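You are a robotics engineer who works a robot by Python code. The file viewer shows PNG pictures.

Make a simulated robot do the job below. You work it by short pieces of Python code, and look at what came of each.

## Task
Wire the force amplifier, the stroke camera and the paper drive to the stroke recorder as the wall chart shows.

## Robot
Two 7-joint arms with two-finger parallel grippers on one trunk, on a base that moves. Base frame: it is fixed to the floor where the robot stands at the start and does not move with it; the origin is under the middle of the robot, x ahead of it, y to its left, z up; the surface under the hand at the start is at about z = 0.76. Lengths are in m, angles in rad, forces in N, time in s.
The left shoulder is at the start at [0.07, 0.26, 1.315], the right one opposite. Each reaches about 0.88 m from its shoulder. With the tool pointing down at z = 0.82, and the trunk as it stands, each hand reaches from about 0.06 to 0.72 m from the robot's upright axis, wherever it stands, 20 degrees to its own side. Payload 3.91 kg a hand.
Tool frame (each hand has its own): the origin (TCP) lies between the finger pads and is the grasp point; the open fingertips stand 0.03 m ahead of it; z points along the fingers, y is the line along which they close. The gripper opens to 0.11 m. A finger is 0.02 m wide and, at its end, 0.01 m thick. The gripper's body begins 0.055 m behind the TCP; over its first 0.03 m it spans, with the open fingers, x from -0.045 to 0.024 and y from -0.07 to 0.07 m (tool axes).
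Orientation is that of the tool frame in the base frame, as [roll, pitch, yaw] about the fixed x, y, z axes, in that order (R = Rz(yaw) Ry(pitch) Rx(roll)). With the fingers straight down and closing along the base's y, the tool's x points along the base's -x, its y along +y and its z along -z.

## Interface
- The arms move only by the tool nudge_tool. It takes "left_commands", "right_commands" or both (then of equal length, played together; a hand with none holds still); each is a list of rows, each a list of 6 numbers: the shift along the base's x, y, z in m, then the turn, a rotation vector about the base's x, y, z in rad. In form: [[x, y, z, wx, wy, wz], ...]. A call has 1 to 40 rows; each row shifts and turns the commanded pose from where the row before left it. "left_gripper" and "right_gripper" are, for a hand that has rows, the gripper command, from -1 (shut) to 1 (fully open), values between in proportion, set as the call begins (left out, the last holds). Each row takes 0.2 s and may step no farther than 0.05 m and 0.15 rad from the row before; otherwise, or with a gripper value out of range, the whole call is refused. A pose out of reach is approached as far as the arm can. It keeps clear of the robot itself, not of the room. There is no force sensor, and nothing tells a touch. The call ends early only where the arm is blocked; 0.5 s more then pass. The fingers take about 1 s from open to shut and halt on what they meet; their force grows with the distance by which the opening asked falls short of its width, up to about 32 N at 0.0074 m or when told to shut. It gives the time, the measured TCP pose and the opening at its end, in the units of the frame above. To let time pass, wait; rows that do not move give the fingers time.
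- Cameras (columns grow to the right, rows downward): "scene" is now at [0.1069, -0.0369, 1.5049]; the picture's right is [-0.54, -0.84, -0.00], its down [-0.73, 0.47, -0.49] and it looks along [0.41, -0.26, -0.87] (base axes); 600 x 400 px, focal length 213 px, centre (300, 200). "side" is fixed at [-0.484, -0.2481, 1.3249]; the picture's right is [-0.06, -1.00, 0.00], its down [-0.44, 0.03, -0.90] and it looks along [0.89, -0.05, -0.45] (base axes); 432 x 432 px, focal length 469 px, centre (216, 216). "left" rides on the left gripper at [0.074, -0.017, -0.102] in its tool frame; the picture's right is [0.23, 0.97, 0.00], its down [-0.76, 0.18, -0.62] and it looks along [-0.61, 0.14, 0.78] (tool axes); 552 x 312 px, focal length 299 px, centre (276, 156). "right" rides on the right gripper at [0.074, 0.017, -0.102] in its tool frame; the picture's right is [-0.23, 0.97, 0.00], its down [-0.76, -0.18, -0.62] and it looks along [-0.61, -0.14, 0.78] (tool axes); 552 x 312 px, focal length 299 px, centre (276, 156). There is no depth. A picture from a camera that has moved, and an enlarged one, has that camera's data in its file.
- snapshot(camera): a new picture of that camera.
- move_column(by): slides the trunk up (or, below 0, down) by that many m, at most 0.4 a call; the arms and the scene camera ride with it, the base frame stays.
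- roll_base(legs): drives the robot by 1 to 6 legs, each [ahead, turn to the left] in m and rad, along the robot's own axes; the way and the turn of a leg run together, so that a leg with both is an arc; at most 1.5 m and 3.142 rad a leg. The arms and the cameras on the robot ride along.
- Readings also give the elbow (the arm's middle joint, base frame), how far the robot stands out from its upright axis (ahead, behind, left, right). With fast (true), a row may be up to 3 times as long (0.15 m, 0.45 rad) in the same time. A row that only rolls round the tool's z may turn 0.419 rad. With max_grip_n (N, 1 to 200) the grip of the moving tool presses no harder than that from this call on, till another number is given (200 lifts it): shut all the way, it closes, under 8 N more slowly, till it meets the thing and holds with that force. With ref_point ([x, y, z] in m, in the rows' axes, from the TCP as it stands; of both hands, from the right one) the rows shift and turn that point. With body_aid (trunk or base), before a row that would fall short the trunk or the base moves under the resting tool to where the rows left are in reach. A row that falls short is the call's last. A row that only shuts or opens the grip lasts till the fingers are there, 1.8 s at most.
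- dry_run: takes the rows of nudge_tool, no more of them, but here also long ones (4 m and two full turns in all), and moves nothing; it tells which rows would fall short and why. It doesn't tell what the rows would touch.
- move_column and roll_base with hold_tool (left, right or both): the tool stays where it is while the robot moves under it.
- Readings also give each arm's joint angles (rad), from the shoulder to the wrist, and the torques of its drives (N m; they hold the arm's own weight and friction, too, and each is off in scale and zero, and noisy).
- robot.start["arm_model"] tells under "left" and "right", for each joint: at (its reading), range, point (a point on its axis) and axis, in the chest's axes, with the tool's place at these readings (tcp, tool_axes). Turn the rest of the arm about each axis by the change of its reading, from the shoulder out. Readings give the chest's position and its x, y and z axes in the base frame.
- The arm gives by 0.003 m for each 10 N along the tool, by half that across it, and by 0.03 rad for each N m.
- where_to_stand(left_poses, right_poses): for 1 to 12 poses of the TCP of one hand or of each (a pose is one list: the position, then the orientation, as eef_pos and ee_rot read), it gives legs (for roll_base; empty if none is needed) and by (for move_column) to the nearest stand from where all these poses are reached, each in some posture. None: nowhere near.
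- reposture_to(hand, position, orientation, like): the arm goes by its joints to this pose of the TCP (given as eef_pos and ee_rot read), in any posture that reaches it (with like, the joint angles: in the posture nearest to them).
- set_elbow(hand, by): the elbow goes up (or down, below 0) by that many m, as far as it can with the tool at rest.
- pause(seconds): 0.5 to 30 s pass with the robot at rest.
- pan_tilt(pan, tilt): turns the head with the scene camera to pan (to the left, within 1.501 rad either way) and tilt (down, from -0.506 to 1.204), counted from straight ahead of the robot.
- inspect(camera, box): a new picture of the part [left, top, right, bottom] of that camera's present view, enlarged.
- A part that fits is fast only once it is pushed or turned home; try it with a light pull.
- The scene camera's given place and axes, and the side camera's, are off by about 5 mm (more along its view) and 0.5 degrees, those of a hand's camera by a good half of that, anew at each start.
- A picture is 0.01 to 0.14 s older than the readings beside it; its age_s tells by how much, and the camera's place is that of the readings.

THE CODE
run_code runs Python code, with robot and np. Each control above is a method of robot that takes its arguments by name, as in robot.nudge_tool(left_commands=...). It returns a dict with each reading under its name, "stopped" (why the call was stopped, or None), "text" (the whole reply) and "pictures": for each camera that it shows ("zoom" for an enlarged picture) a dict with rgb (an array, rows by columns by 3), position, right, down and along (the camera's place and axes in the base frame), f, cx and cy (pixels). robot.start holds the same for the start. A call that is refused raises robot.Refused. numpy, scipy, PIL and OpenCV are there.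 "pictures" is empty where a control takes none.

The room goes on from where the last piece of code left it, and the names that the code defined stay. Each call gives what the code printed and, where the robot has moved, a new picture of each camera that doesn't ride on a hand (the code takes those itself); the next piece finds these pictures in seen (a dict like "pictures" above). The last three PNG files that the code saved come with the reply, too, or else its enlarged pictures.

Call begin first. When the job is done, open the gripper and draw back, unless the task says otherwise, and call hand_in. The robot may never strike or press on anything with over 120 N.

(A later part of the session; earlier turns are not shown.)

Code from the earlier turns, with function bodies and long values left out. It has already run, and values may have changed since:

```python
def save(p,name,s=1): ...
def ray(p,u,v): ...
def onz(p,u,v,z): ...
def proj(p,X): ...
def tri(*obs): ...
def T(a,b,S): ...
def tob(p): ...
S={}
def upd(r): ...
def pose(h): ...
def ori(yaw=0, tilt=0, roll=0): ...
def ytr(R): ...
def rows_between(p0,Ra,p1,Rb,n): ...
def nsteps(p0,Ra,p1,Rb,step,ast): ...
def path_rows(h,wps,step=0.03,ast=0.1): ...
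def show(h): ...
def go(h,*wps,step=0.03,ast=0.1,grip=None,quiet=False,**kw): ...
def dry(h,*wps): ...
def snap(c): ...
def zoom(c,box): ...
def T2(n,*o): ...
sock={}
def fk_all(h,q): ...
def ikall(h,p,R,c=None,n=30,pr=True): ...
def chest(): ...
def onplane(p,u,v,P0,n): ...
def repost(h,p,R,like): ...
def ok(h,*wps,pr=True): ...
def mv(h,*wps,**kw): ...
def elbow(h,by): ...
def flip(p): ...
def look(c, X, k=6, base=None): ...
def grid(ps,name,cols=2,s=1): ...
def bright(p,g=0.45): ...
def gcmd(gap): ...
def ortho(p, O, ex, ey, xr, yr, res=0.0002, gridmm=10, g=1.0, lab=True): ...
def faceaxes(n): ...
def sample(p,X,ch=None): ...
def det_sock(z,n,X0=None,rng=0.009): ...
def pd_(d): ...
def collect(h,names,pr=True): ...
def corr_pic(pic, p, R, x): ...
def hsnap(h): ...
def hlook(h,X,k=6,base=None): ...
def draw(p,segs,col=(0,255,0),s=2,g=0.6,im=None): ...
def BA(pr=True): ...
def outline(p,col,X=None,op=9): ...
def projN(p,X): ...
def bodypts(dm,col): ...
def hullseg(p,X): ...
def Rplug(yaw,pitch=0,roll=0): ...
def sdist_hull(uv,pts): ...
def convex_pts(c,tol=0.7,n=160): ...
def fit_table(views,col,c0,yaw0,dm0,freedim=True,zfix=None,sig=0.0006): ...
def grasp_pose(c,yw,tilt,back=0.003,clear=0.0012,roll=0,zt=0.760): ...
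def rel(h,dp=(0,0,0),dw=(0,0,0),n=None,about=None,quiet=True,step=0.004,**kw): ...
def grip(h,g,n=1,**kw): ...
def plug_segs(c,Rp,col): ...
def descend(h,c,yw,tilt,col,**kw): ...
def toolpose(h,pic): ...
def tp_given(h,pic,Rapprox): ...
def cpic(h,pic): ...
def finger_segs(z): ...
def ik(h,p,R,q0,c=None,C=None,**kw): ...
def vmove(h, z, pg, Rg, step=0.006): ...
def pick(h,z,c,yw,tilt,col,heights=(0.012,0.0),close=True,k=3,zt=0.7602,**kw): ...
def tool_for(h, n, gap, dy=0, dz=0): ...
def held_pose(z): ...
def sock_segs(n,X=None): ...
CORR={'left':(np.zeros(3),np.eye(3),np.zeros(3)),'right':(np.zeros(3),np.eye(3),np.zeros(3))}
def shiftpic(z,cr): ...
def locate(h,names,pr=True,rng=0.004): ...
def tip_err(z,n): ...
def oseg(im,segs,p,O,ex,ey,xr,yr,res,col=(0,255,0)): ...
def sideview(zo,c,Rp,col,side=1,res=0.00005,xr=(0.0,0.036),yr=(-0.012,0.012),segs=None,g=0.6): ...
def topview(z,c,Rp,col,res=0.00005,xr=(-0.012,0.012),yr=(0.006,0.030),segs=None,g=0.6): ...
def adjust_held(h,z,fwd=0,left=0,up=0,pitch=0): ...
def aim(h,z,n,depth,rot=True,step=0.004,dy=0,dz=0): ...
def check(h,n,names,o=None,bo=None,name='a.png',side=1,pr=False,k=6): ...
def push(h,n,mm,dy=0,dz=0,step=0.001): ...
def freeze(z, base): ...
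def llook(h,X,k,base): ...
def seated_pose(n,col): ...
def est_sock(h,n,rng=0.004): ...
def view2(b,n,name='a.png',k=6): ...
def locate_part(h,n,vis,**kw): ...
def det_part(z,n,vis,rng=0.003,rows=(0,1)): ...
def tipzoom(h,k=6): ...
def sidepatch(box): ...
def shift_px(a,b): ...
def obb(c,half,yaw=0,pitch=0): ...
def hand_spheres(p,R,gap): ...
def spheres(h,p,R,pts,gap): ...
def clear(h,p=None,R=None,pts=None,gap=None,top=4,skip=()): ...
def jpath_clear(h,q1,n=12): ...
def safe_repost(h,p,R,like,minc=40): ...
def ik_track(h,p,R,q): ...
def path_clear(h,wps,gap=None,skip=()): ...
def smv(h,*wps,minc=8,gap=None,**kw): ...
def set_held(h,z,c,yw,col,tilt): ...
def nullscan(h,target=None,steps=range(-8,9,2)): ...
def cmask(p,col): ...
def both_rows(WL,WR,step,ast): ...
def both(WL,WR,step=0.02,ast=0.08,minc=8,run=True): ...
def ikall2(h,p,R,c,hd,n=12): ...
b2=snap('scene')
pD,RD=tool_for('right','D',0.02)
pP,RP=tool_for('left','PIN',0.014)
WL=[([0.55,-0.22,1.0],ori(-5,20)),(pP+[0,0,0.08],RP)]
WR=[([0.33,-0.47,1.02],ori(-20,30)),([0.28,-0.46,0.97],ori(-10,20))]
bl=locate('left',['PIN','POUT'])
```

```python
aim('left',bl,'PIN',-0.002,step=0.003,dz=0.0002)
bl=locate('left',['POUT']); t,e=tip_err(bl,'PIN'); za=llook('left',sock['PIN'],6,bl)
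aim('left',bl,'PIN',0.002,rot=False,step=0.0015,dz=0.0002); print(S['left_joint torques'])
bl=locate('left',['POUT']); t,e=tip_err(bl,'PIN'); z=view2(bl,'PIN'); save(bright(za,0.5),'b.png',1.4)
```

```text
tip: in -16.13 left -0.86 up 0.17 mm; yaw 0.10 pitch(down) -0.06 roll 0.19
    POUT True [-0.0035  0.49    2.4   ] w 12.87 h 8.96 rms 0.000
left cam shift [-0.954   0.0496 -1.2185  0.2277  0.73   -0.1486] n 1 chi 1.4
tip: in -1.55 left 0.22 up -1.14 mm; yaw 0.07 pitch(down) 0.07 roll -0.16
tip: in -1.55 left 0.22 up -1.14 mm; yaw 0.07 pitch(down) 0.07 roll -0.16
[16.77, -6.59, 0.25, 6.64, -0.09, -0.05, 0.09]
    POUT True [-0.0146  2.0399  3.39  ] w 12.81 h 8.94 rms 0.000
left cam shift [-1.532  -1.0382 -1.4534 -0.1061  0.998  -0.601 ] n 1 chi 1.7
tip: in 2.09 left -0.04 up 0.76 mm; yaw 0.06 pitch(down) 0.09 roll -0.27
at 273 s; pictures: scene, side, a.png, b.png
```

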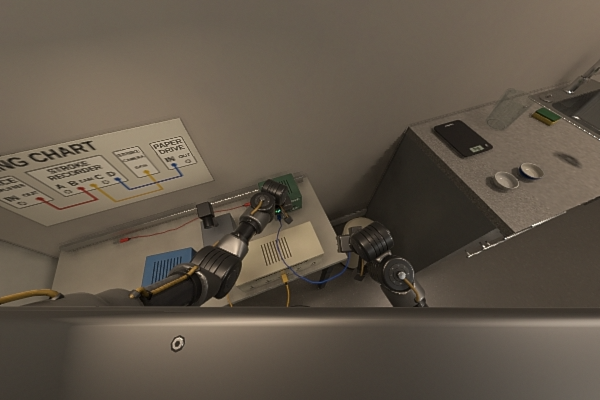

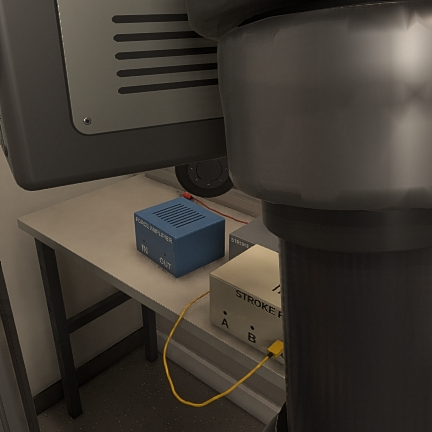

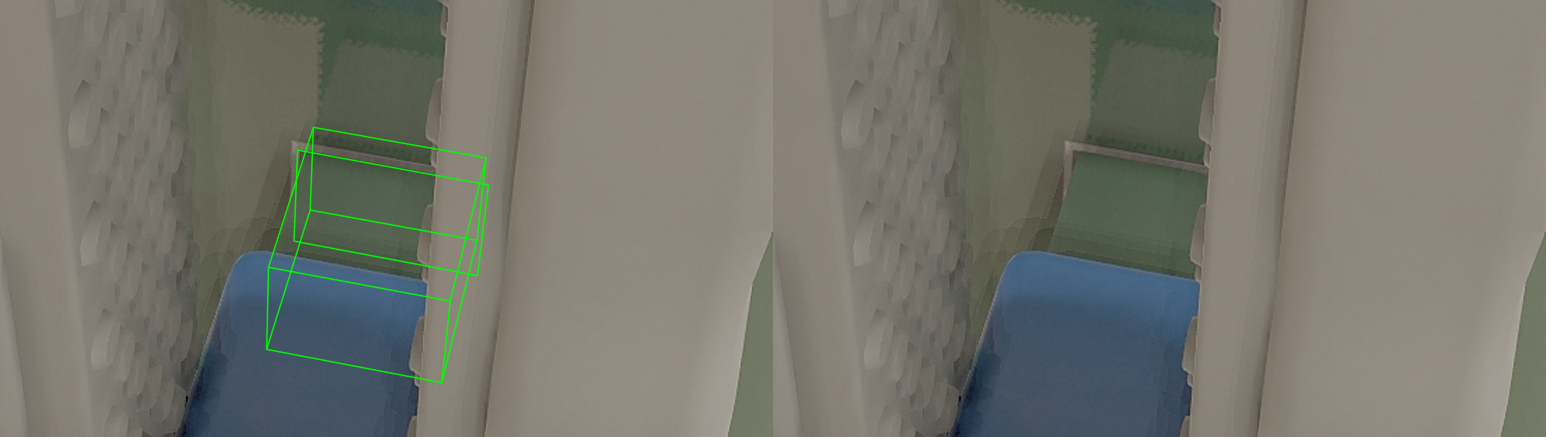

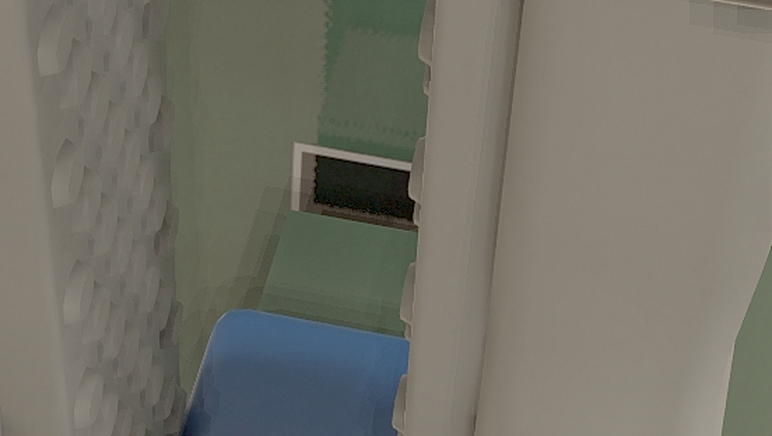

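```python
for mm,dz in[(2.5,-0.4),(2.5,0),(2.5,0),(2,0),(2,0)]:
    push('left','PIN',mm,0,dz); bl=locate('left',['POUT'],pr=False,rng=0.005); t,e=tip_err(bl,'PIN'); print('    ',CORR['left'][0]*1e3)
    tq=S['left_joint torques']
    if np.hypot(tq[4],tq[5])>3.3: break
z=view2(bl,'PIN')
```

```text
tq [18.55, -5.24, 1.13, 7.22, 0.46, 0.28, 0.08]
tip: in 3.44 left 0.16 up -0.42 mm; yaw 0.01 pitch(down) 0.17 roll -0.21
     [-1.6479 -0.2535 -1.4877]
tq [19.11, -5.64, 0.75, 7.98, 0.36, 0.53, -0.01]
tip: in 5.58 left -0.13 up -0.72 mm; yaw -0.10 pitch(down) 0.37 roll -0.34
     [-1.447  -1.0652 -0.8475]
tq [19.0, -4.07, 1.6, 8.31, 0.44, 0.44, 0.09]
tip: in 7.38 left 0.09 up -0.10 mm; yaw -0.03 pitch(down) 0.36 roll -0.27
     [-0.7847 -0.4225 -1.2704]
tq [21.31, -4.67, 0.69, 8.36, 0.54, 1.1, -0.03]
tip: in 8.62 left -0.10 up -0.49 mm; yaw -0.04 pitch(down) 0.54 roll -0.16
     [-1.3677 -0.0226 -1.5367]
tq [22.04, -3.33, 1.67, 8.68, 0.84, 1.32, 0.05]
tip: in 9.14 left -0.09 up -0.69 mm; yaw -0.05 pitch(down) 0.54 roll -0.25
     [-1.3406 -0.17   -1.0013]
at 277 s; pictures: scene, side, a.png
```

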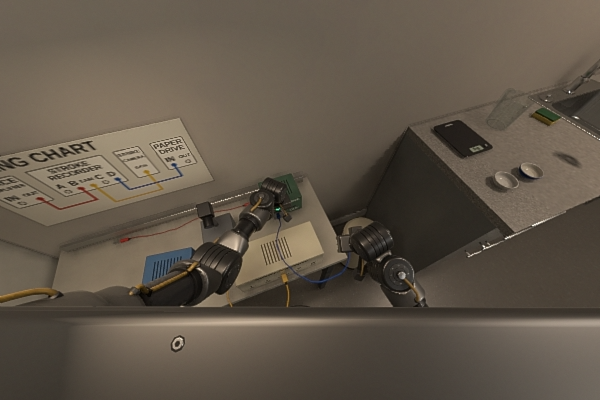

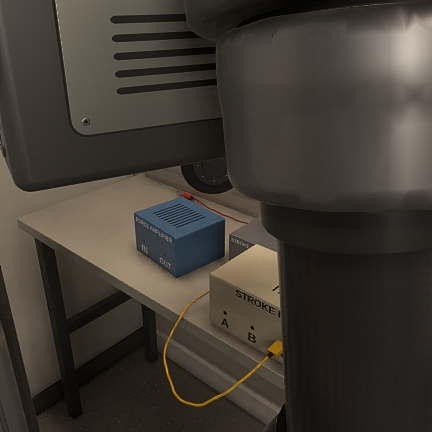

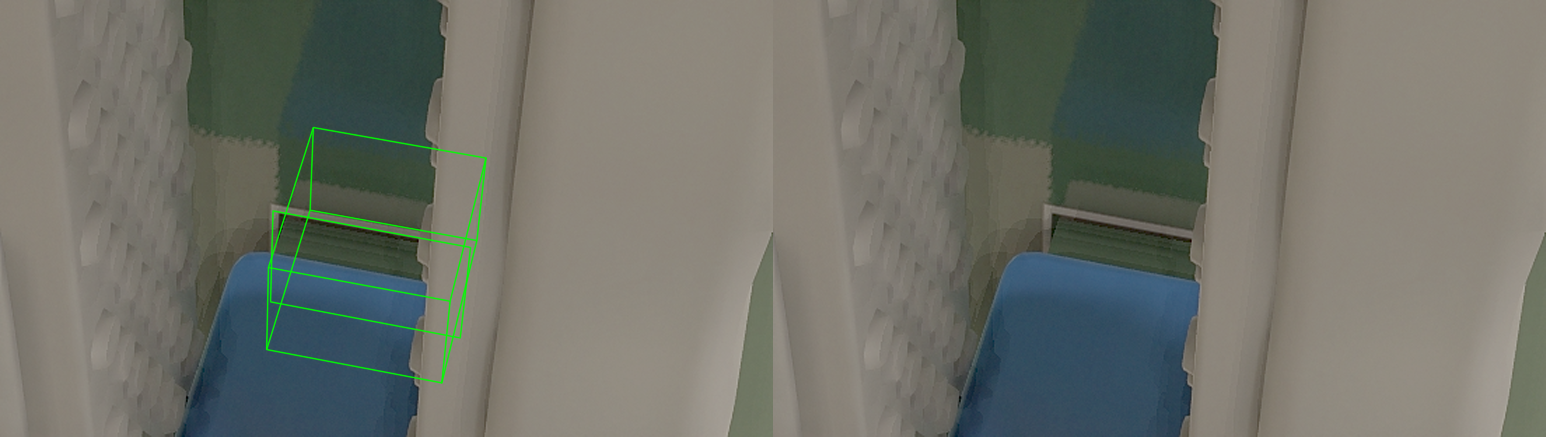

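```python
for mm in[2,1.5,1.5,1.0]:
    push('left','PIN',mm,0,0.1); bl=locate('left',['POUT'],pr=False,rng=0.005); t,e=tip_err(bl,'PIN'); print('    ',CORR['left'][0]*1e3)
    tq=S['left_joint torques']
    if np.hypot(tq[4],tq[5])>3.3: break
z=view2(bl,'PIN')
```

```text
tq [20.88, -1.86, 1.01, 8.23, 0.92, 1.33, 0.03]
tip: in 12.60 left -0.18 up -0.78 mm; yaw -0.05 pitch(down) 0.49 roll -0.19
     [-1.0958 -0.3592 -0.5193]
tq [22.15, -2.63, 1.76, 8.48, 0.82, 1.12, 0.05]
tip: in 12.67 left -0.16 up -0.72 mm; yaw -0.06 pitch(down) 0.50 roll -0.18
     [-1.0909 -0.2697 -0.5472]
tq [22.73, -1.44, 2.0, 9.44, 1.0, 1.22, 0.01]
tip: in 13.23 left -0.01 up -0.54 mm; yaw -0.16 pitch(down) 0.64 roll -0.23
     [-1.3266 -0.7136 -0.7671]
tq [24.72, -1.32, 1.77, 9.43, 1.16, 1.61, 0.08]
tip: in 14.25 left -0.07 up -0.71 mm; yaw -0.09 pitch(down) 0.87 roll -0.18
     [-1.488  -0.3149 -0.7884]
at 279 s; pictures: scene, side, a.png
```

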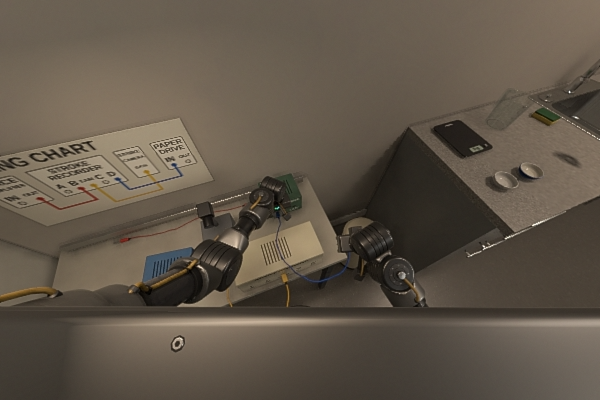

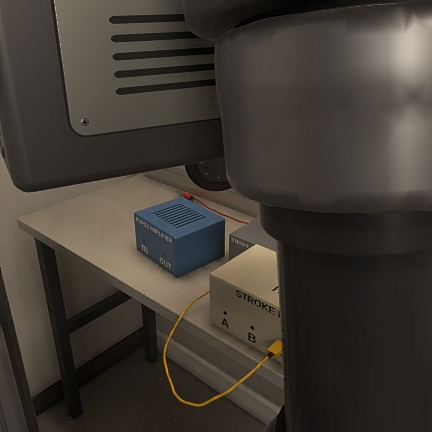

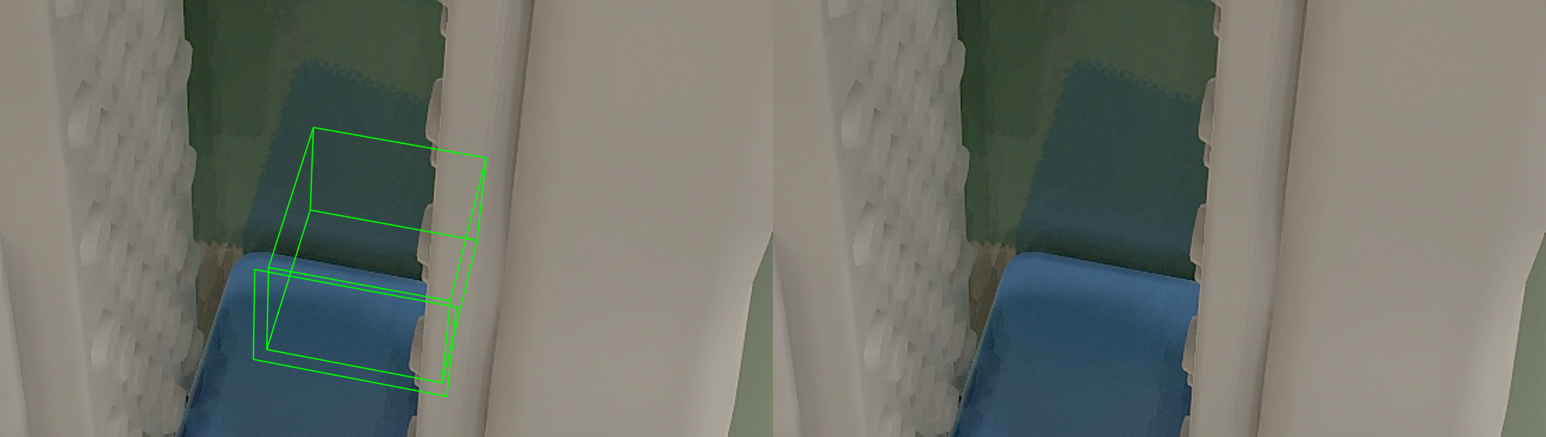

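```python
def pstep(h,n,names,mms):
    for mm in mms:
        push(h,n,mm); b=locate(h,names,pr=False,rng=0.005); t,e=tip_err(b,n)
        c,Rp=held_pose(b); d=sock[n]-b['position']; print('     depth if level %.2f'%((t[0]+t[2]*np.hypot(d[0],d[1])/-d[2])*1e3),'cam shift',CORR[h][0]*1e3)
    return b
bl=pstep('left','PIN',['POUT'],[1.5,-5.5,-1.5,1.5]); z=view2(bl,'PIN')
```

```text
tq [25.47, -1.61, 1.29, 9.31, 1.38, 1.95, -0.04]
tip: in 14.37 left -0.11 up -0.82 mm; yaw -0.07 pitch(down) 0.98 roll -0.13
     depth if level 13.68 cam shift [-1.4154 -0.368  -0.9015]
tq [19.67, -2.74, 0.75, 8.61, 0.75, 0.81, 0.09]
tip: in 14.48 left -0.14 up -0.66 mm; yaw -0.09 pitch(down) 0.44 roll -0.16
     depth if level 13.92 cam shift [-1.1613 -1.1351 -0.395 ]
tq [16.9, -5.19, 0.16, 6.8, 0.22, 0.3, 0.1]
tip: in 13.92 left 0.17 up -0.28 mm; yaw 0.06 pitch(down) 0.14 roll -0.33
     depth if level 13.68 cam shift [-0.7828 -0.3549 -0.9859]
tq [19.3, -5.38, 0.76, 7.58, 0.46, 0.17, 0.05]
tip: in 13.94 left 0.16 up -0.29 mm; yaw 0.01 pitch(down) 0.20 roll -0.32
     depth if level 13.69 cam shift [-0.7673 -0.2896 -0.9656]
at 283 s; pictures: scene, side, a.png
```

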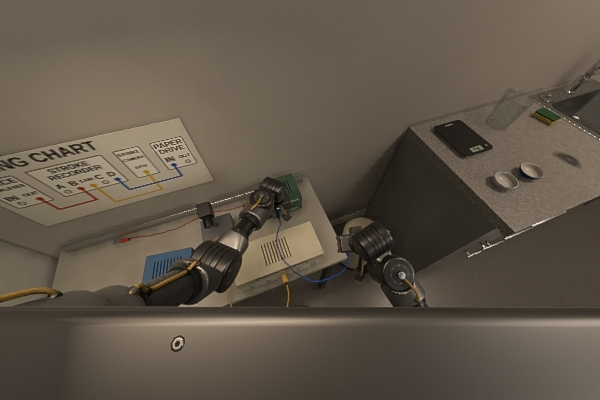

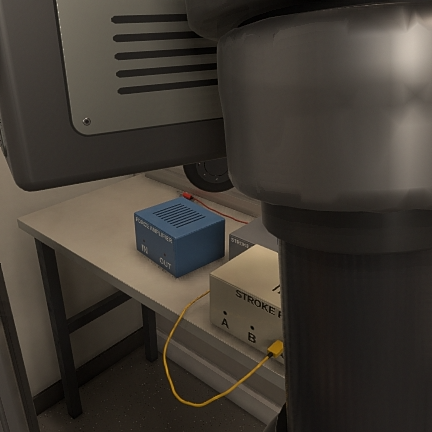

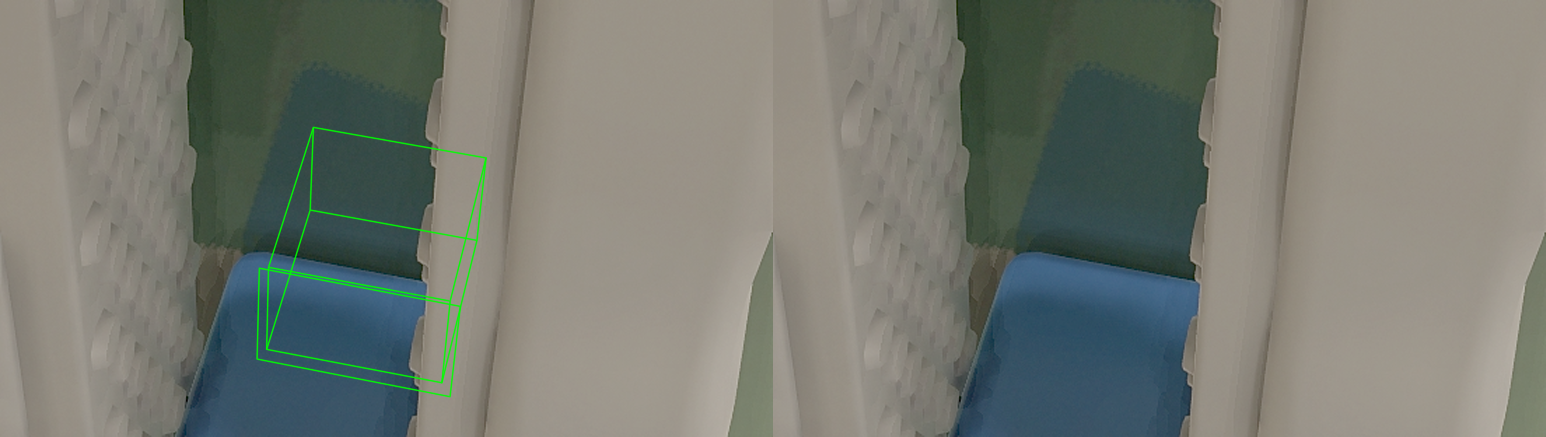

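```python
bl=pstep('left','PIN',['POUT'],[-4,2.2])
grip('left',gcmd(0.03),n=3)
rel('left',(-0.004,0,0.03),step=0.006,quiet=False)
bl=locate('left',['POUT']); c,Rp=seated_pose('PIN','b'); z=llook('left',c,3.5,bl)
save({'rgb':draw(z,plug_segs(c,Rp,'b')[:12],s=1.6)},'a.png'); save(bright(flip(bl),0.7),'b.png',1.6)
```

```text
tq [15.28, -6.33, -0.01, 7.08, 0.11, -0.6, 0.11]
tip: in 13.97 left 0.14 up -0.32 mm; yaw 0.08 pitch(down) 0.04 roll -0.37
     depth if level 13.70 cam shift [-0.7082 -0.3906 -1.0949]
tq [16.84, -6.47, -0.37, 5.97, -0.12, 0.02, -0.03]
tip: in 14.40 left -0.07 up -0.72 mm; yaw 0.07 pitch(down) -0.00 roll -0.30
     depth if level 13.78 cam shift [-1.4337 -0.3908 -0.9161]
left gap 0.0296
left [ 0.5774 -0.2621  0.8606] [ 0.53  5.1  -0.32] gap 0.0296 q [ 0.44 -0.12 -0.38  1.1  -0.02 -1.48  0.78] elbow [ 0.33 -0.05  1.09]
    POUT True [-0.0059  0.82    2.84  ] w 12.89 h 9.00 rms 0.000
left cam shift [-0.926  -0.1975 -1.2406  0.1333  0.7709 -0.2222] n 1 chi 1.4
at 287 s; pictures: scene, side, a.png, b.png
```

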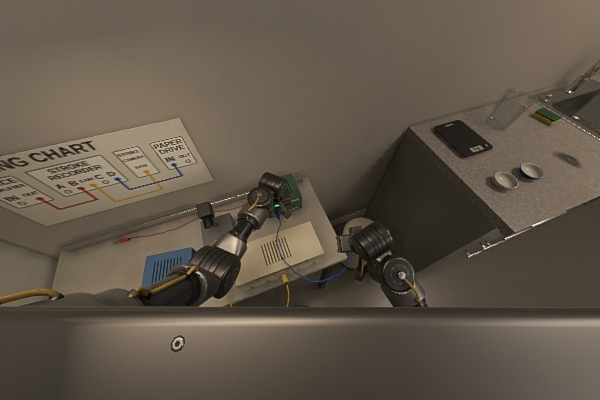

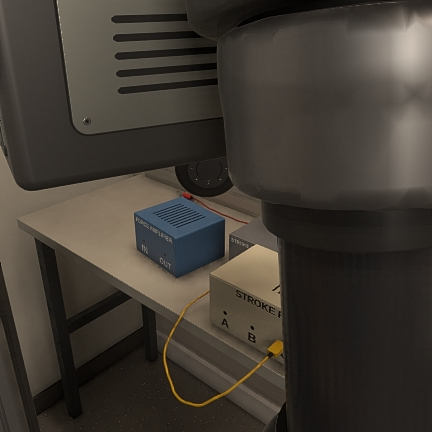

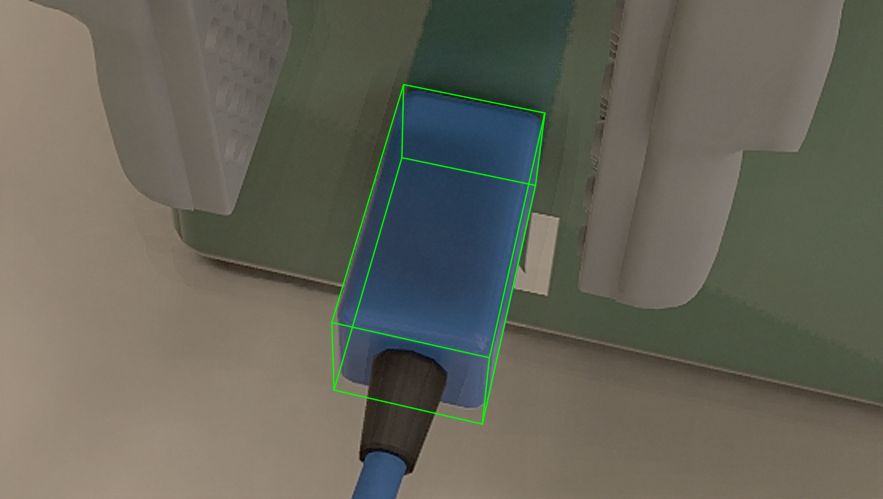

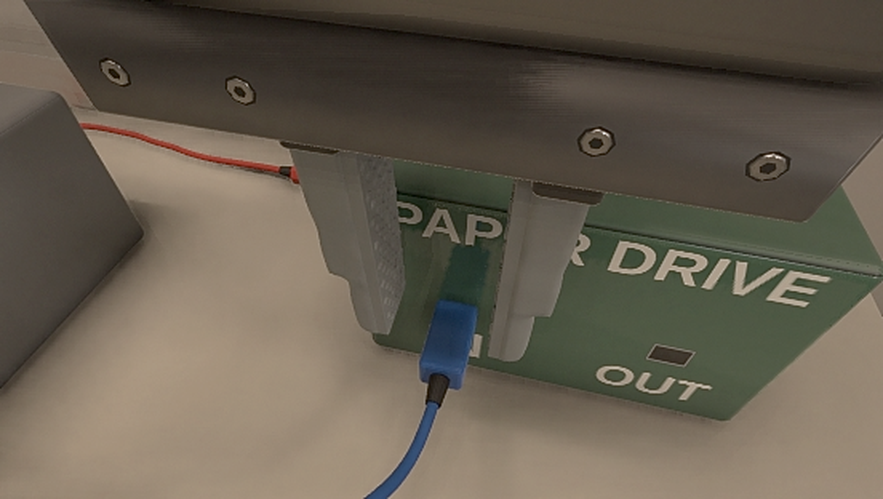

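```python
smv('left',([0.56,-0.26,0.95],ori(0,12)),([0.44,-0.17,0.99],ori(-15,28)),([0.42,0.0,1.0],ori(-20,32)))
pD,RD=tool_for('right','D',0.02)
smv('right',([0.28,-0.40,0.91],ori(-8,8)),(pD+[-0.012,-0.03,0.015],RD),(pD,RD),step=0.012)
br=locate('right',['A','B','C','D']); tip_err(br,'D'); z=view2(br,'D',k=3.5); save(bright(flip(br),0.7),'b.png',2); print(S['right_joint torques'])
```

```text
clear [('fing/pd', 14), ('fing/rec', 72), ('body/pd', 75)]
left [ 0.4207 -0.0022  1.0002] [-19.83  31.8   -0.08] gap 0.0296 q [-0.18  0.89 -0.75  2.47  0.2  -1.38  0.9 ] elbow [0.25 0.33 1.16]
  clear [('body/rec', 20), ('fing/rec', 37), ('flange/rec', 57)]
right [ 0.2906 -0.3319  0.8303] [ 0.1  -0.23  0.03] gap 0.015 q [-0.08  0.06 -0.66  1.72 -0.01 -1.63  0.32] elbow [-0.01 -0.43  1.04]
    C True [-0.0002  0.03   -0.78  ] w 12.99 h 9.00 rms 0.000
    D False [ 0.0017 -0.24   -0.645 ] w 12.21 h 8.99 rms 0.020
right cam shift [ 0.2591  0.0644  0.444   0.0779 -0.248  -0.0095] n 1 chi 0.5
tip: in -20.61 left -0.92 up 0.67 mm; yaw -0.42 pitch(down) 0.17 roll -0.00
[5.65, -2.44, -0.2, 7.73, 0.05, -0.04, 0.05]
at 296 s; pictures: scene, side, a.png, b.png
```

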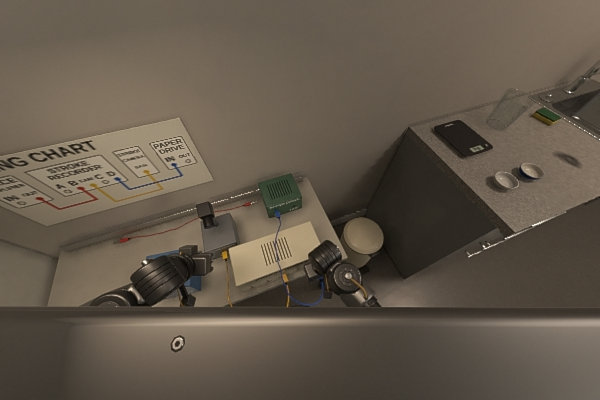

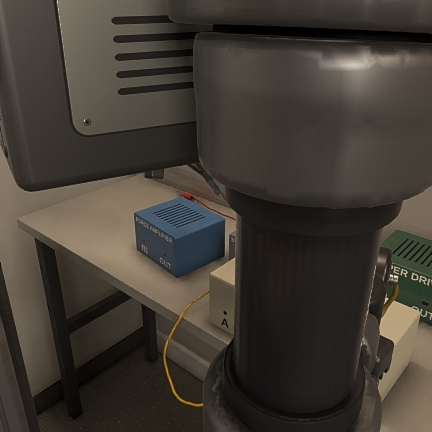

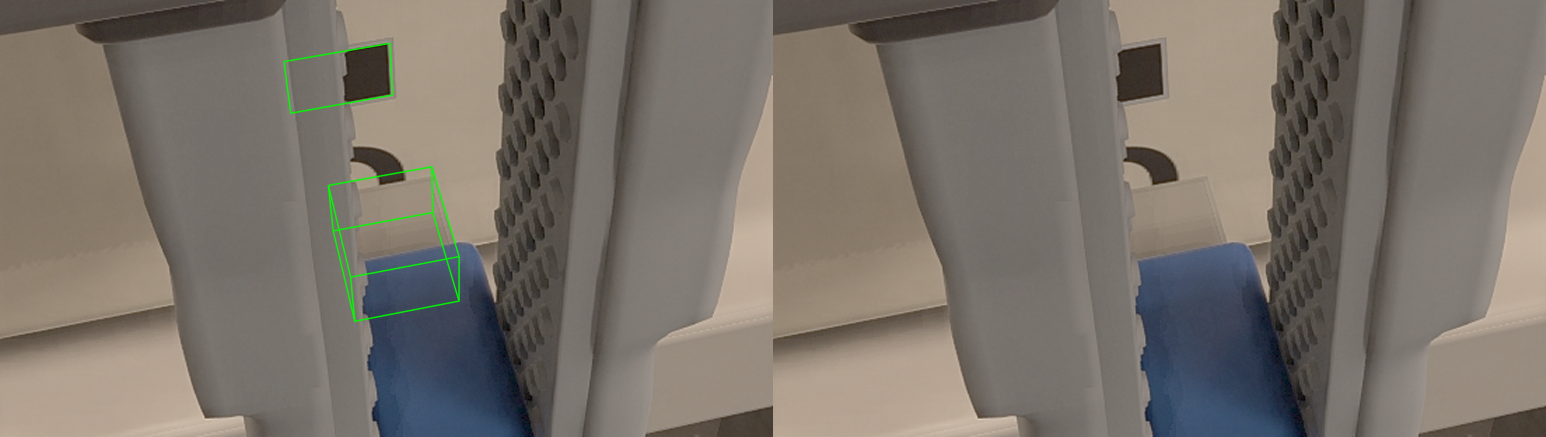

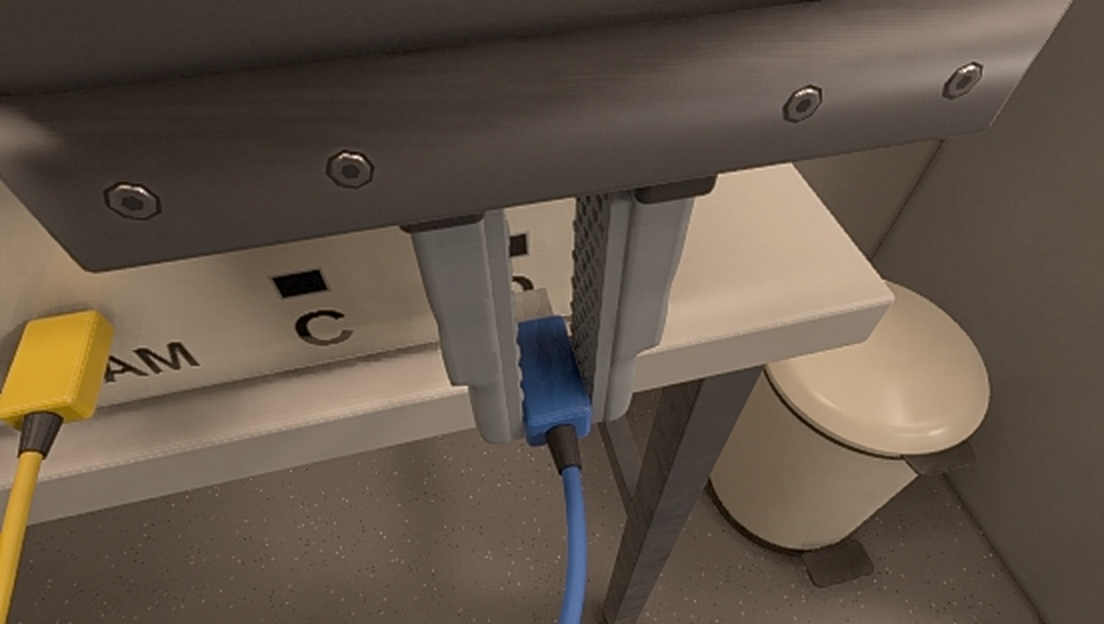

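```python
aim('right',br,'D',-0.002,step=0.003)
br=locate('right',['C']); za=llook('right',sock['D'],6,br)
aim('right',br,'D',0.002,rot=False,step=0.0015); print(S['right_joint torques'])
br=locate('right',['C']); t,e=tip_err(br,'D'); z=view2(br,'D')
```

```text
tip: in -20.61 left -0.92 up 0.67 mm; yaw -0.42 pitch(down) 0.17 roll -0.00
    C True [-0.0026  0.36    0.01  ] w 12.93 h 8.94 rms 0.000
right cam shift [-0.1361 -0.3871  0.1537 -0.1179  0.0019 -0.0996] n 1 chi 0.4
tip: in -1.83 left 0.60 up -0.71 mm; yaw 0.11 pitch(down) -0.14 roll -0.16
[7.61, -3.39, 0.02, 7.69, 0.05, 0.05, -0.04]
    C True [ 0.0049 -0.69    1.15  ] w 12.91 h 8.94 rms 0.000
right cam shift [-0.518   0.4174 -0.4397  0.0927  0.3115  0.1865] n 1 chi 0.6
tip: in 1.05 left -0.82 up -0.28 mm; yaw 0.13 pitch(down) -0.22 roll -0.15
at 298 s; pictures: scene, side, a.png
```

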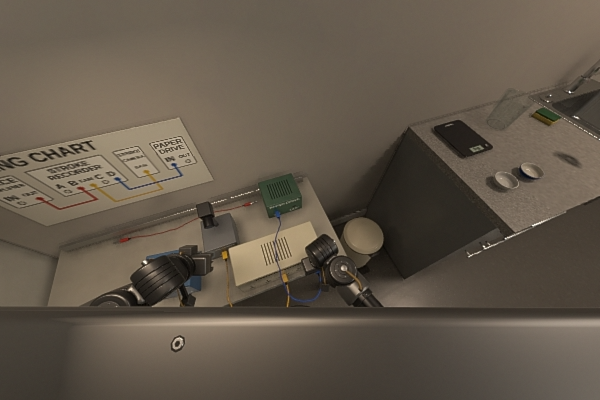

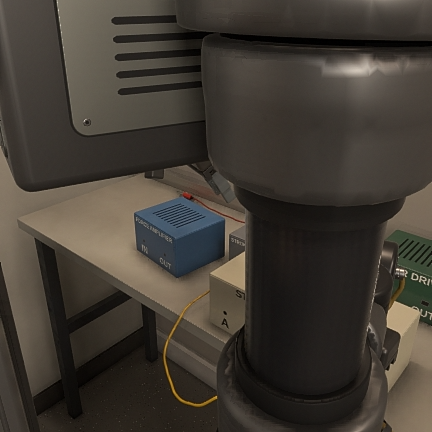

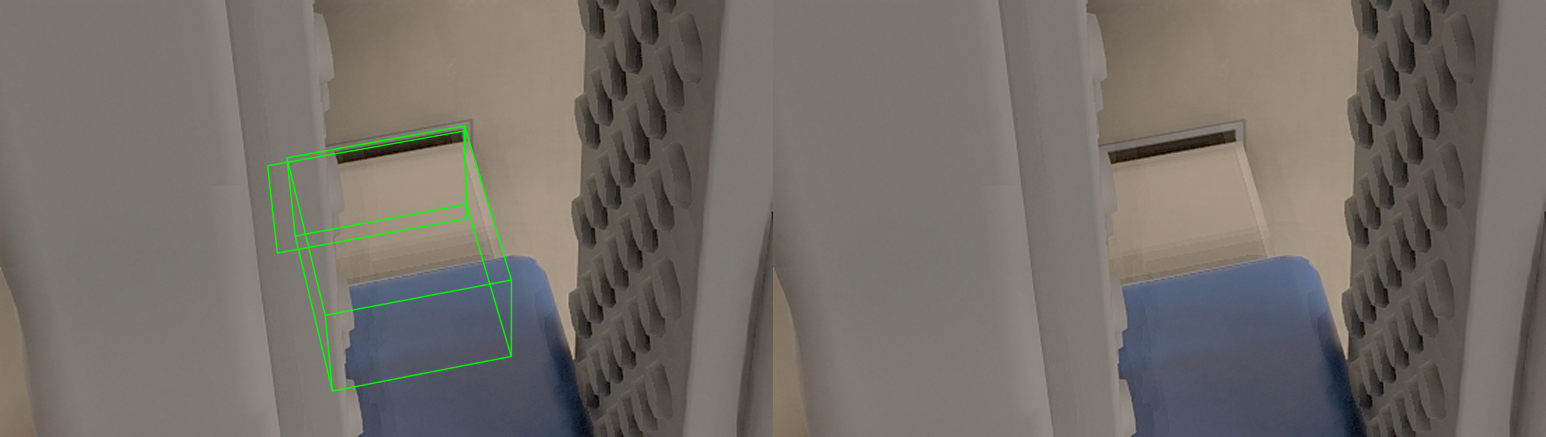

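```python
push('right','D',2.5,0.6,0.2); br=locate('right',['C'],pr=False); tip_err(br,'D'); za=bright(llook('right',sock['D'],6,br),0.5)
for mm in[2.5,2.5,2.5,2,2]:
    br=pstep('right','D',['C'],[mm]); tq=S['right_joint torques']
    if np.hypot(tq[4],tq[5])>3.0: break
z=view2(br,'D'); save(za,'b.png',1.3)
```

```text
tq [10.03, -3.98, 0.14, 9.14, 0.25, 0.47, 0.1]
tip: in 3.27 left -0.08 up -1.00 mm; yaw 0.11 pitch(down) 0.06 roll -0.01
tq [10.7, -5.25, 0.23, 9.11, 0.05, 0.86, 0.04]
tip: in 4.20 left 0.03 up -0.59 mm; yaw 0.12 pitch(down) -0.00 roll -0.04
     depth if level 3.72 cam shift [1.0489 0.012  0.5629]
tq [10.79, -4.86, -0.11, 9.25, 0.12, 0.83, 0.05]
tip: in 7.04 left 0.24 up -0.89 mm; yaw 0.09 pitch(down) 0.23 roll -0.14
     depth if level 6.34 cam shift [ 0.3084 -0.3173  0.557 ]
tq [12.49, -5.12, 0.45, 8.85, 0.22, 1.4, 0.03]
tip: in 7.59 left 0.00 up -0.28 mm; yaw 0.17 pitch(down) 0.31 roll -0.10
     depth if level 7.37 cam shift [ 0.7277 -0.0796 -0.4858]
tq [13.82, -5.02, 0.93, 9.69, 0.34, 1.85, 0.07]
tip: in 8.55 left 0.01 up -0.54 mm; yaw 0.22 pitch(down) 0.45 roll -0.16
     depth if level 8.13 cam shift [ 0.7167 -0.1547  0.1929]
tq [13.68, -5.09, 0.58, 9.73, 0.2, 1.81, 0.06]
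tip: in 12.41 left -0.04 up -0.84 mm; yaw 0.07 pitch(down) 0.32 roll -0.16
     depth if level 11.79 cam shift [-0.1854  0.5087  0.2729]
at 303 s; pictures: scene, side, a.png, b.png
```

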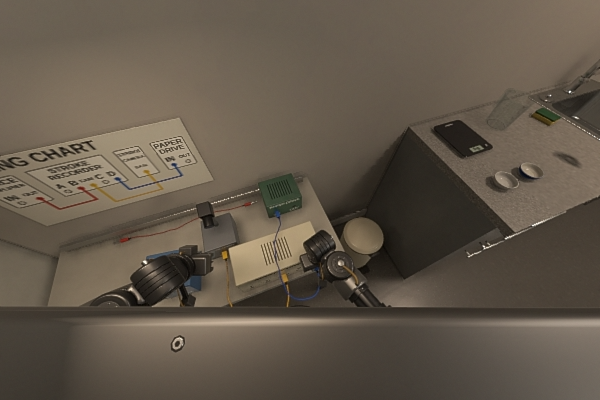

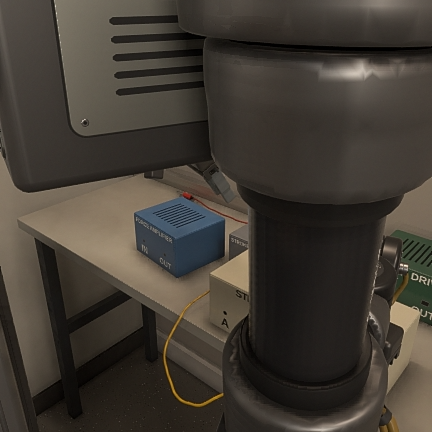

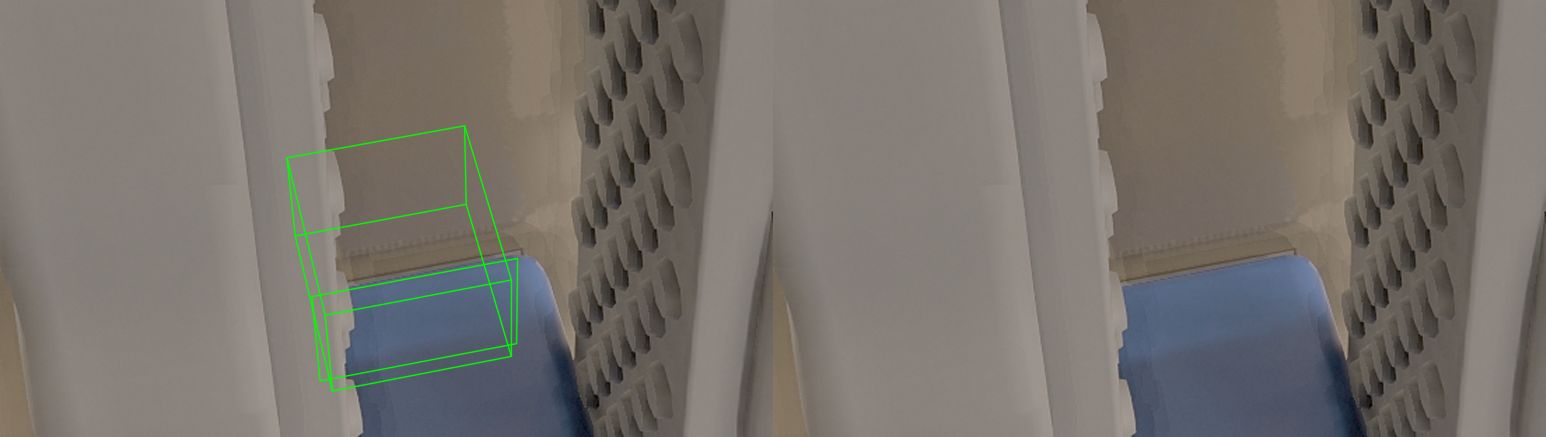

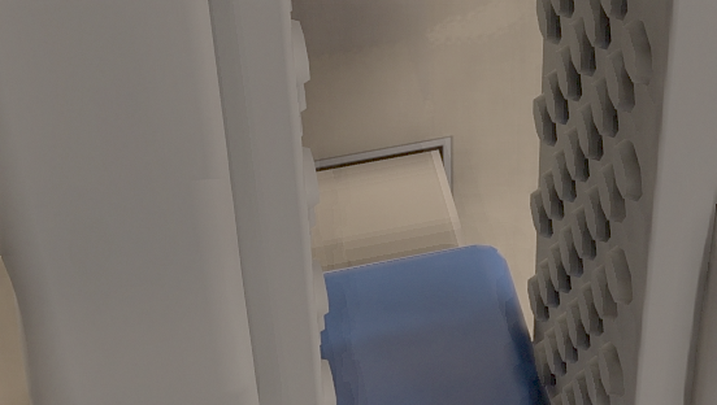

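```python
for mm in[1.5,1.5,1.2]:
    br=pstep('right','D',['C'],[mm]); tq=S['right_joint torques']
    if np.hypot(tq[4],tq[5])>2.8: break
z=view2(br,'D')
```

```text
tq [12.91, -5.66, 0.5, 9.69, 0.31, 1.85, 0.09]
tip: in 12.54 left -0.05 up -0.81 mm; yaw 0.08 pitch(down) 0.32 roll -0.16
     depth if level 11.95 cam shift [-0.1271  0.5408  0.3041]
tq [13.78, -5.49, 0.41, 9.87, 0.3, 2.06, 0.14]
tip: in 13.47 left -0.00 up -0.88 mm; yaw 0.09 pitch(down) 0.47 roll -0.21
     depth if level 12.83 cam shift [1.5424 0.5446 1.5777]
tq [15.77, -6.2, 1.55, 10.22, 0.3, 2.74, 0.07]
tip: in 13.49 left -0.02 up -0.87 mm; yaw 0.12 pitch(down) 0.59 roll -0.23
     depth if level 12.85 cam shift [1.5473 0.5311 1.5971]
at 304 s; pictures: scene, side, a.png
```

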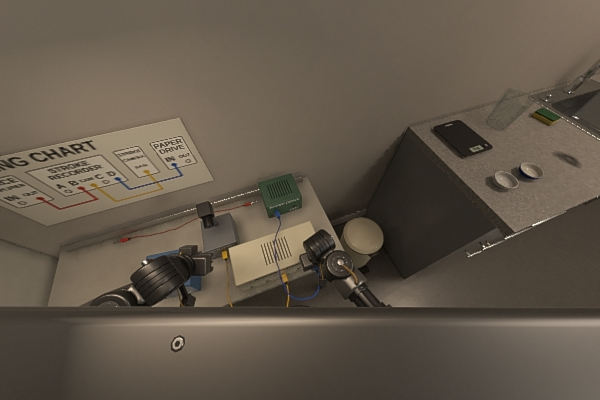

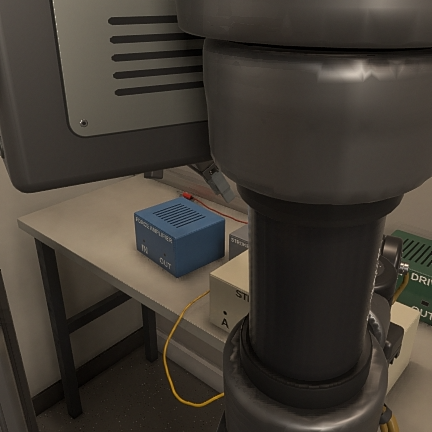

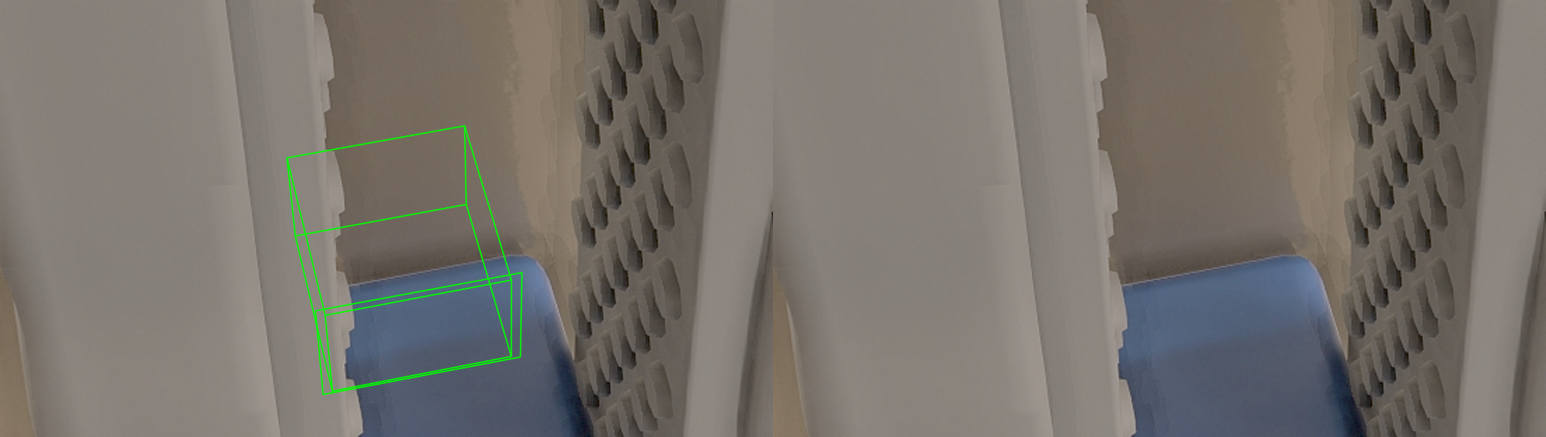

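```python
br=pstep('right','D',['C'],[-5.8,-2,1.8])
grip('right',gcmd(0.03),n=3)
rel('right',(-0.004,0,0.03),step=0.006,quiet=False)
br=locate('right',['C']); c,Rp=seated_pose('D','b'); z=llook('right',c,3.5,br)
save({'rgb':draw(z,plug_segs(c,Rp,'b')[:12],s=1.6)},'a.png'); save(bright(flip(br),0.7),'b.png',1.6)
```

```text
tq [8.5, -3.48, -0.75, 9.13, 0.21, 0.26, 0.16]
tip: in 13.46 left -0.08 up -0.68 mm; yaw 0.21 pitch(down) 0.02 roll -0.03
     depth if level 12.96 cam shift [-0.6261  0.4066 -0.5691]
tq [6.58, -2.38, -1.26, 8.2, 0.06, -0.8, 0.15]
tip: in 13.42 left -0.07 up -0.65 mm; yaw 0.18 pitch(down) -0.22 roll -0.03
     depth if level 12.94 cam shift [-0.1283 -0.0147 -0.0852]
tq [8.45, -3.86, -0.33, 8.12, -0.02, -0.26, 0.01]
tip: in 13.47 left -0.05 up -0.74 mm; yaw 0.13 pitch(down) -0.21 roll -0.09
     depth if level 12.92 cam shift [-0.0414 -0.0571 -0.1659]
right gap 0.0298
right [ 0.3211 -0.3321  0.8607] [ 0.5   0.23 -0.15] gap 0.0298 q [-0.02  0.01 -0.64  1.74 -0.02 -1.72  0.29] elbow [ 0.02 -0.42  1.04]
    C True [-0.0035  0.495  -3.06  ] w 13.12 h 9.04 rms 0.010
right cam shift [ 1.1289  0.0722  0.9475  0.15   -0.7506 -0.1216] n 1 chi 1.3
at 310 s; pictures: scene, side, a.png, b.png
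```

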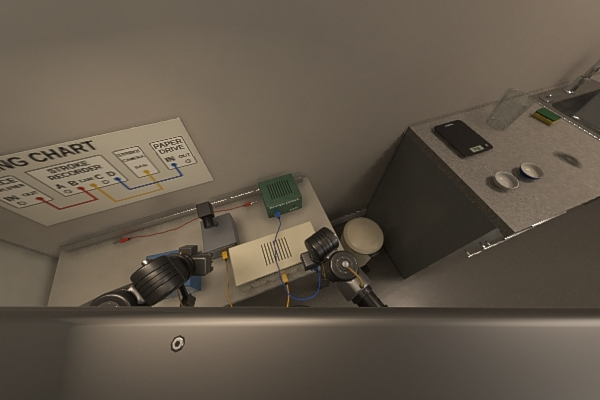

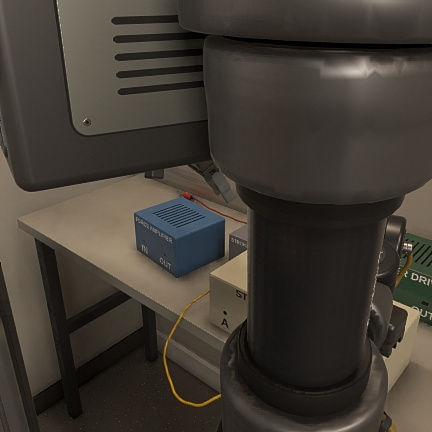

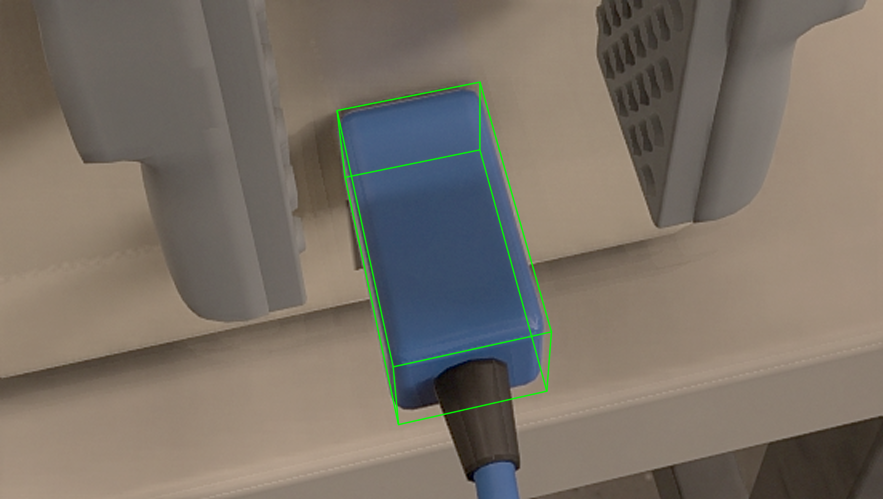

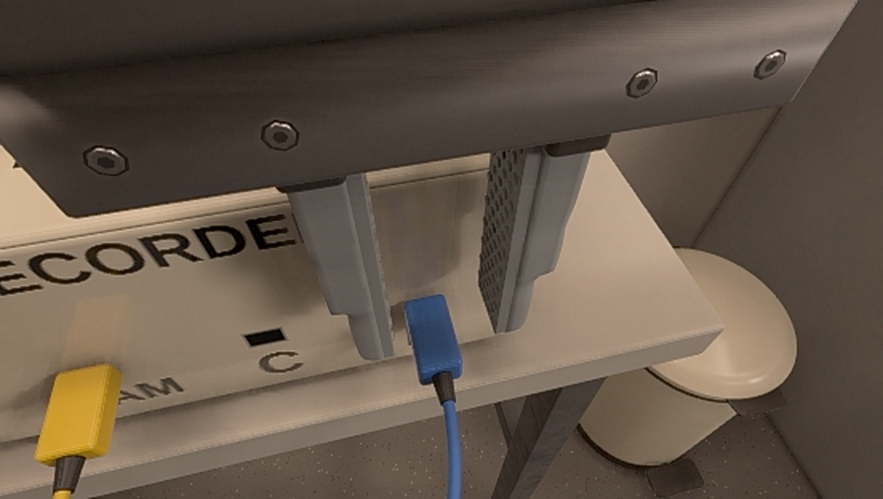

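```python
smv('right',([0.31,-0.36,0.94],ori(-5,12)))
c,C=chest(); hd=np.degrees(np.arctan2(C[1,0],C[0,0])); print(c,hd)
def rob(x,y,z): return np.r_[(c+C@[x,y,0])[:2],z]
both([(rob(0.44,0.24,1.07),ori(hd,42))],[(rob(0.44,-0.24,1.07),ori(hd,42))])
upd(robot.roll_base(legs=[[-0.09,0.0],[0,np.radians(50-hd)],[0.165,0],[0,np.radians(-46)]])); print(chest()[0],S['robot x, y, heading']); show('left'); show('right'); print(clear('left'),clear('right'))
```

```text
clear [('fing/rec', 11), ('body/rec', 61), ('flange/rec', 92)]
right [ 0.3089 -0.3596  0.9404] [-4.92 11.8  -0.2 ] gap 0.0298 q [-0.04  0.16 -0.7   2.1  -0.   -1.78  0.46] elbow [-0.01 -0.47  1.04]
[ 0.0254 -0.1599  1.4153] -20.14682709357032
every row is in reach 
 L [('fing/lens', 47), ('fing/head', 55), ('fing/post', 101)] [ 0.2   0.69 -0.84  2.39  0.41 -1.54  0.62] 
 R [('fing/rec', 54), ('body/rec', 138), ('flange/rec', 168)] [-0.01  0.42 -0.42  2.39  0.12 -1.55  0.47]
left [ 0.5214 -0.0863  1.0693] [-20.39  41.83   0.03] gap 0.0296 q [ 0.2   0.68 -0.84  2.38  0.44 -1.54  0.58] elbow [0.33 0.24 1.12]
right [ 0.3569 -0.5366  1.0693] [-20.06  41.88   0.07] gap 0.0298 q [-0.02  0.4  -0.41  2.38  0.13 -1.55  0.43] elbow [-0.03 -0.57  1.06]
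STOPPED: stopped in leg 2: the robot was blocked (the scanner: something stands in an arm's way); the commanded pose is now the measured one
[-0.0595 -0.1281  1.416 ] [-0.1321, -0.0498, -0.033]
left [0.0981 0.349  1.0711] [42.94 42.   -0.03] gap 0.0296 q [ 0.2   0.68 -0.84  2.38  0.44 -1.54  0.58] elbow [-0.28  0.33  1.12]
right [ 0.427  -0.0001  1.0702] [43.44 41.94  0.03] gap 0.0298 q [-0.02  0.4  -0.41  2.38  0.13 -1.55  0.44] elbow [ 0.28 -0.35  1.06]
[('elbow/lwall', 289), ('fing/lwall', 311), ('body/lwall', 321), ('fore/lwall', 326)] [('fing/lens', 101), ('fing/head', 120), ('elbow/rec', 123), ('fing/post', 158)]
at 322 s; pictures: scene, side
```

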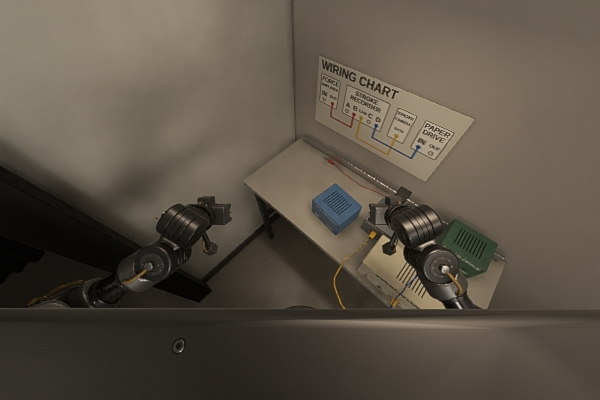

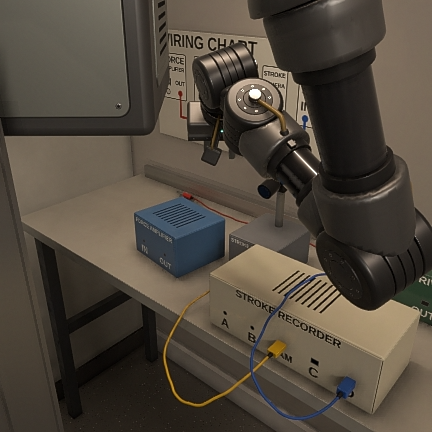

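```python
b0=snap('scene')
robot.pan_tilt(pan=1.2,tilt=0.7); b1=snap('scene'); save(bright(b1,0.55),'a.png',1.8); robot.pan_tilt(pan=0,tilt=1.0)
print('dark foot',onz(b0,210,293,0),onz(b0,200,300,0)); print(S['left_joint torques'],np.array(S['left_joint angles']))
def fl(p,u,v): return ray(p,u,v)
# the dark screen's near upright edge, from this view and the earlier one
for nm,p,pts in[('now',b0,[(0,167),(205,288)]),('before',b2,[(372/1.6,0),(420/1.6,380/1.6),(100/1.6,130/1.6),(300/1.6,480/1.6)])]:
    for u,v in pts:
        o,d=ray(p,u,v); print(nm,o[:2],np.degrees(np.arctan2(d[1],d[0])).round(1),d[2].round(2))
```

```text
dark foot [-0.2146  0.5937  0.    ] [-0.2876  0.6059  0.    ]
[8.76, 5.7, 4.19, 5.92, 0.42, 0.39, 0.07] [ 0.199  0.682 -0.838  2.384  0.438 -1.539  0.585]
now [ 0.0298 -0.0445] 107.8 -0.44
now [ 0.0298 -0.0445] 109.8 -0.91
before [-0.0585  0.0721] 103.3 0.15
before [-0.0585  0.0721] 103.8 -0.69
before [-0.0585  0.0721] 134.5 -0.07
before [-0.0585  0.0721] 133.6 -0.78
at 326 s; pictures: scene, side, a.png
```

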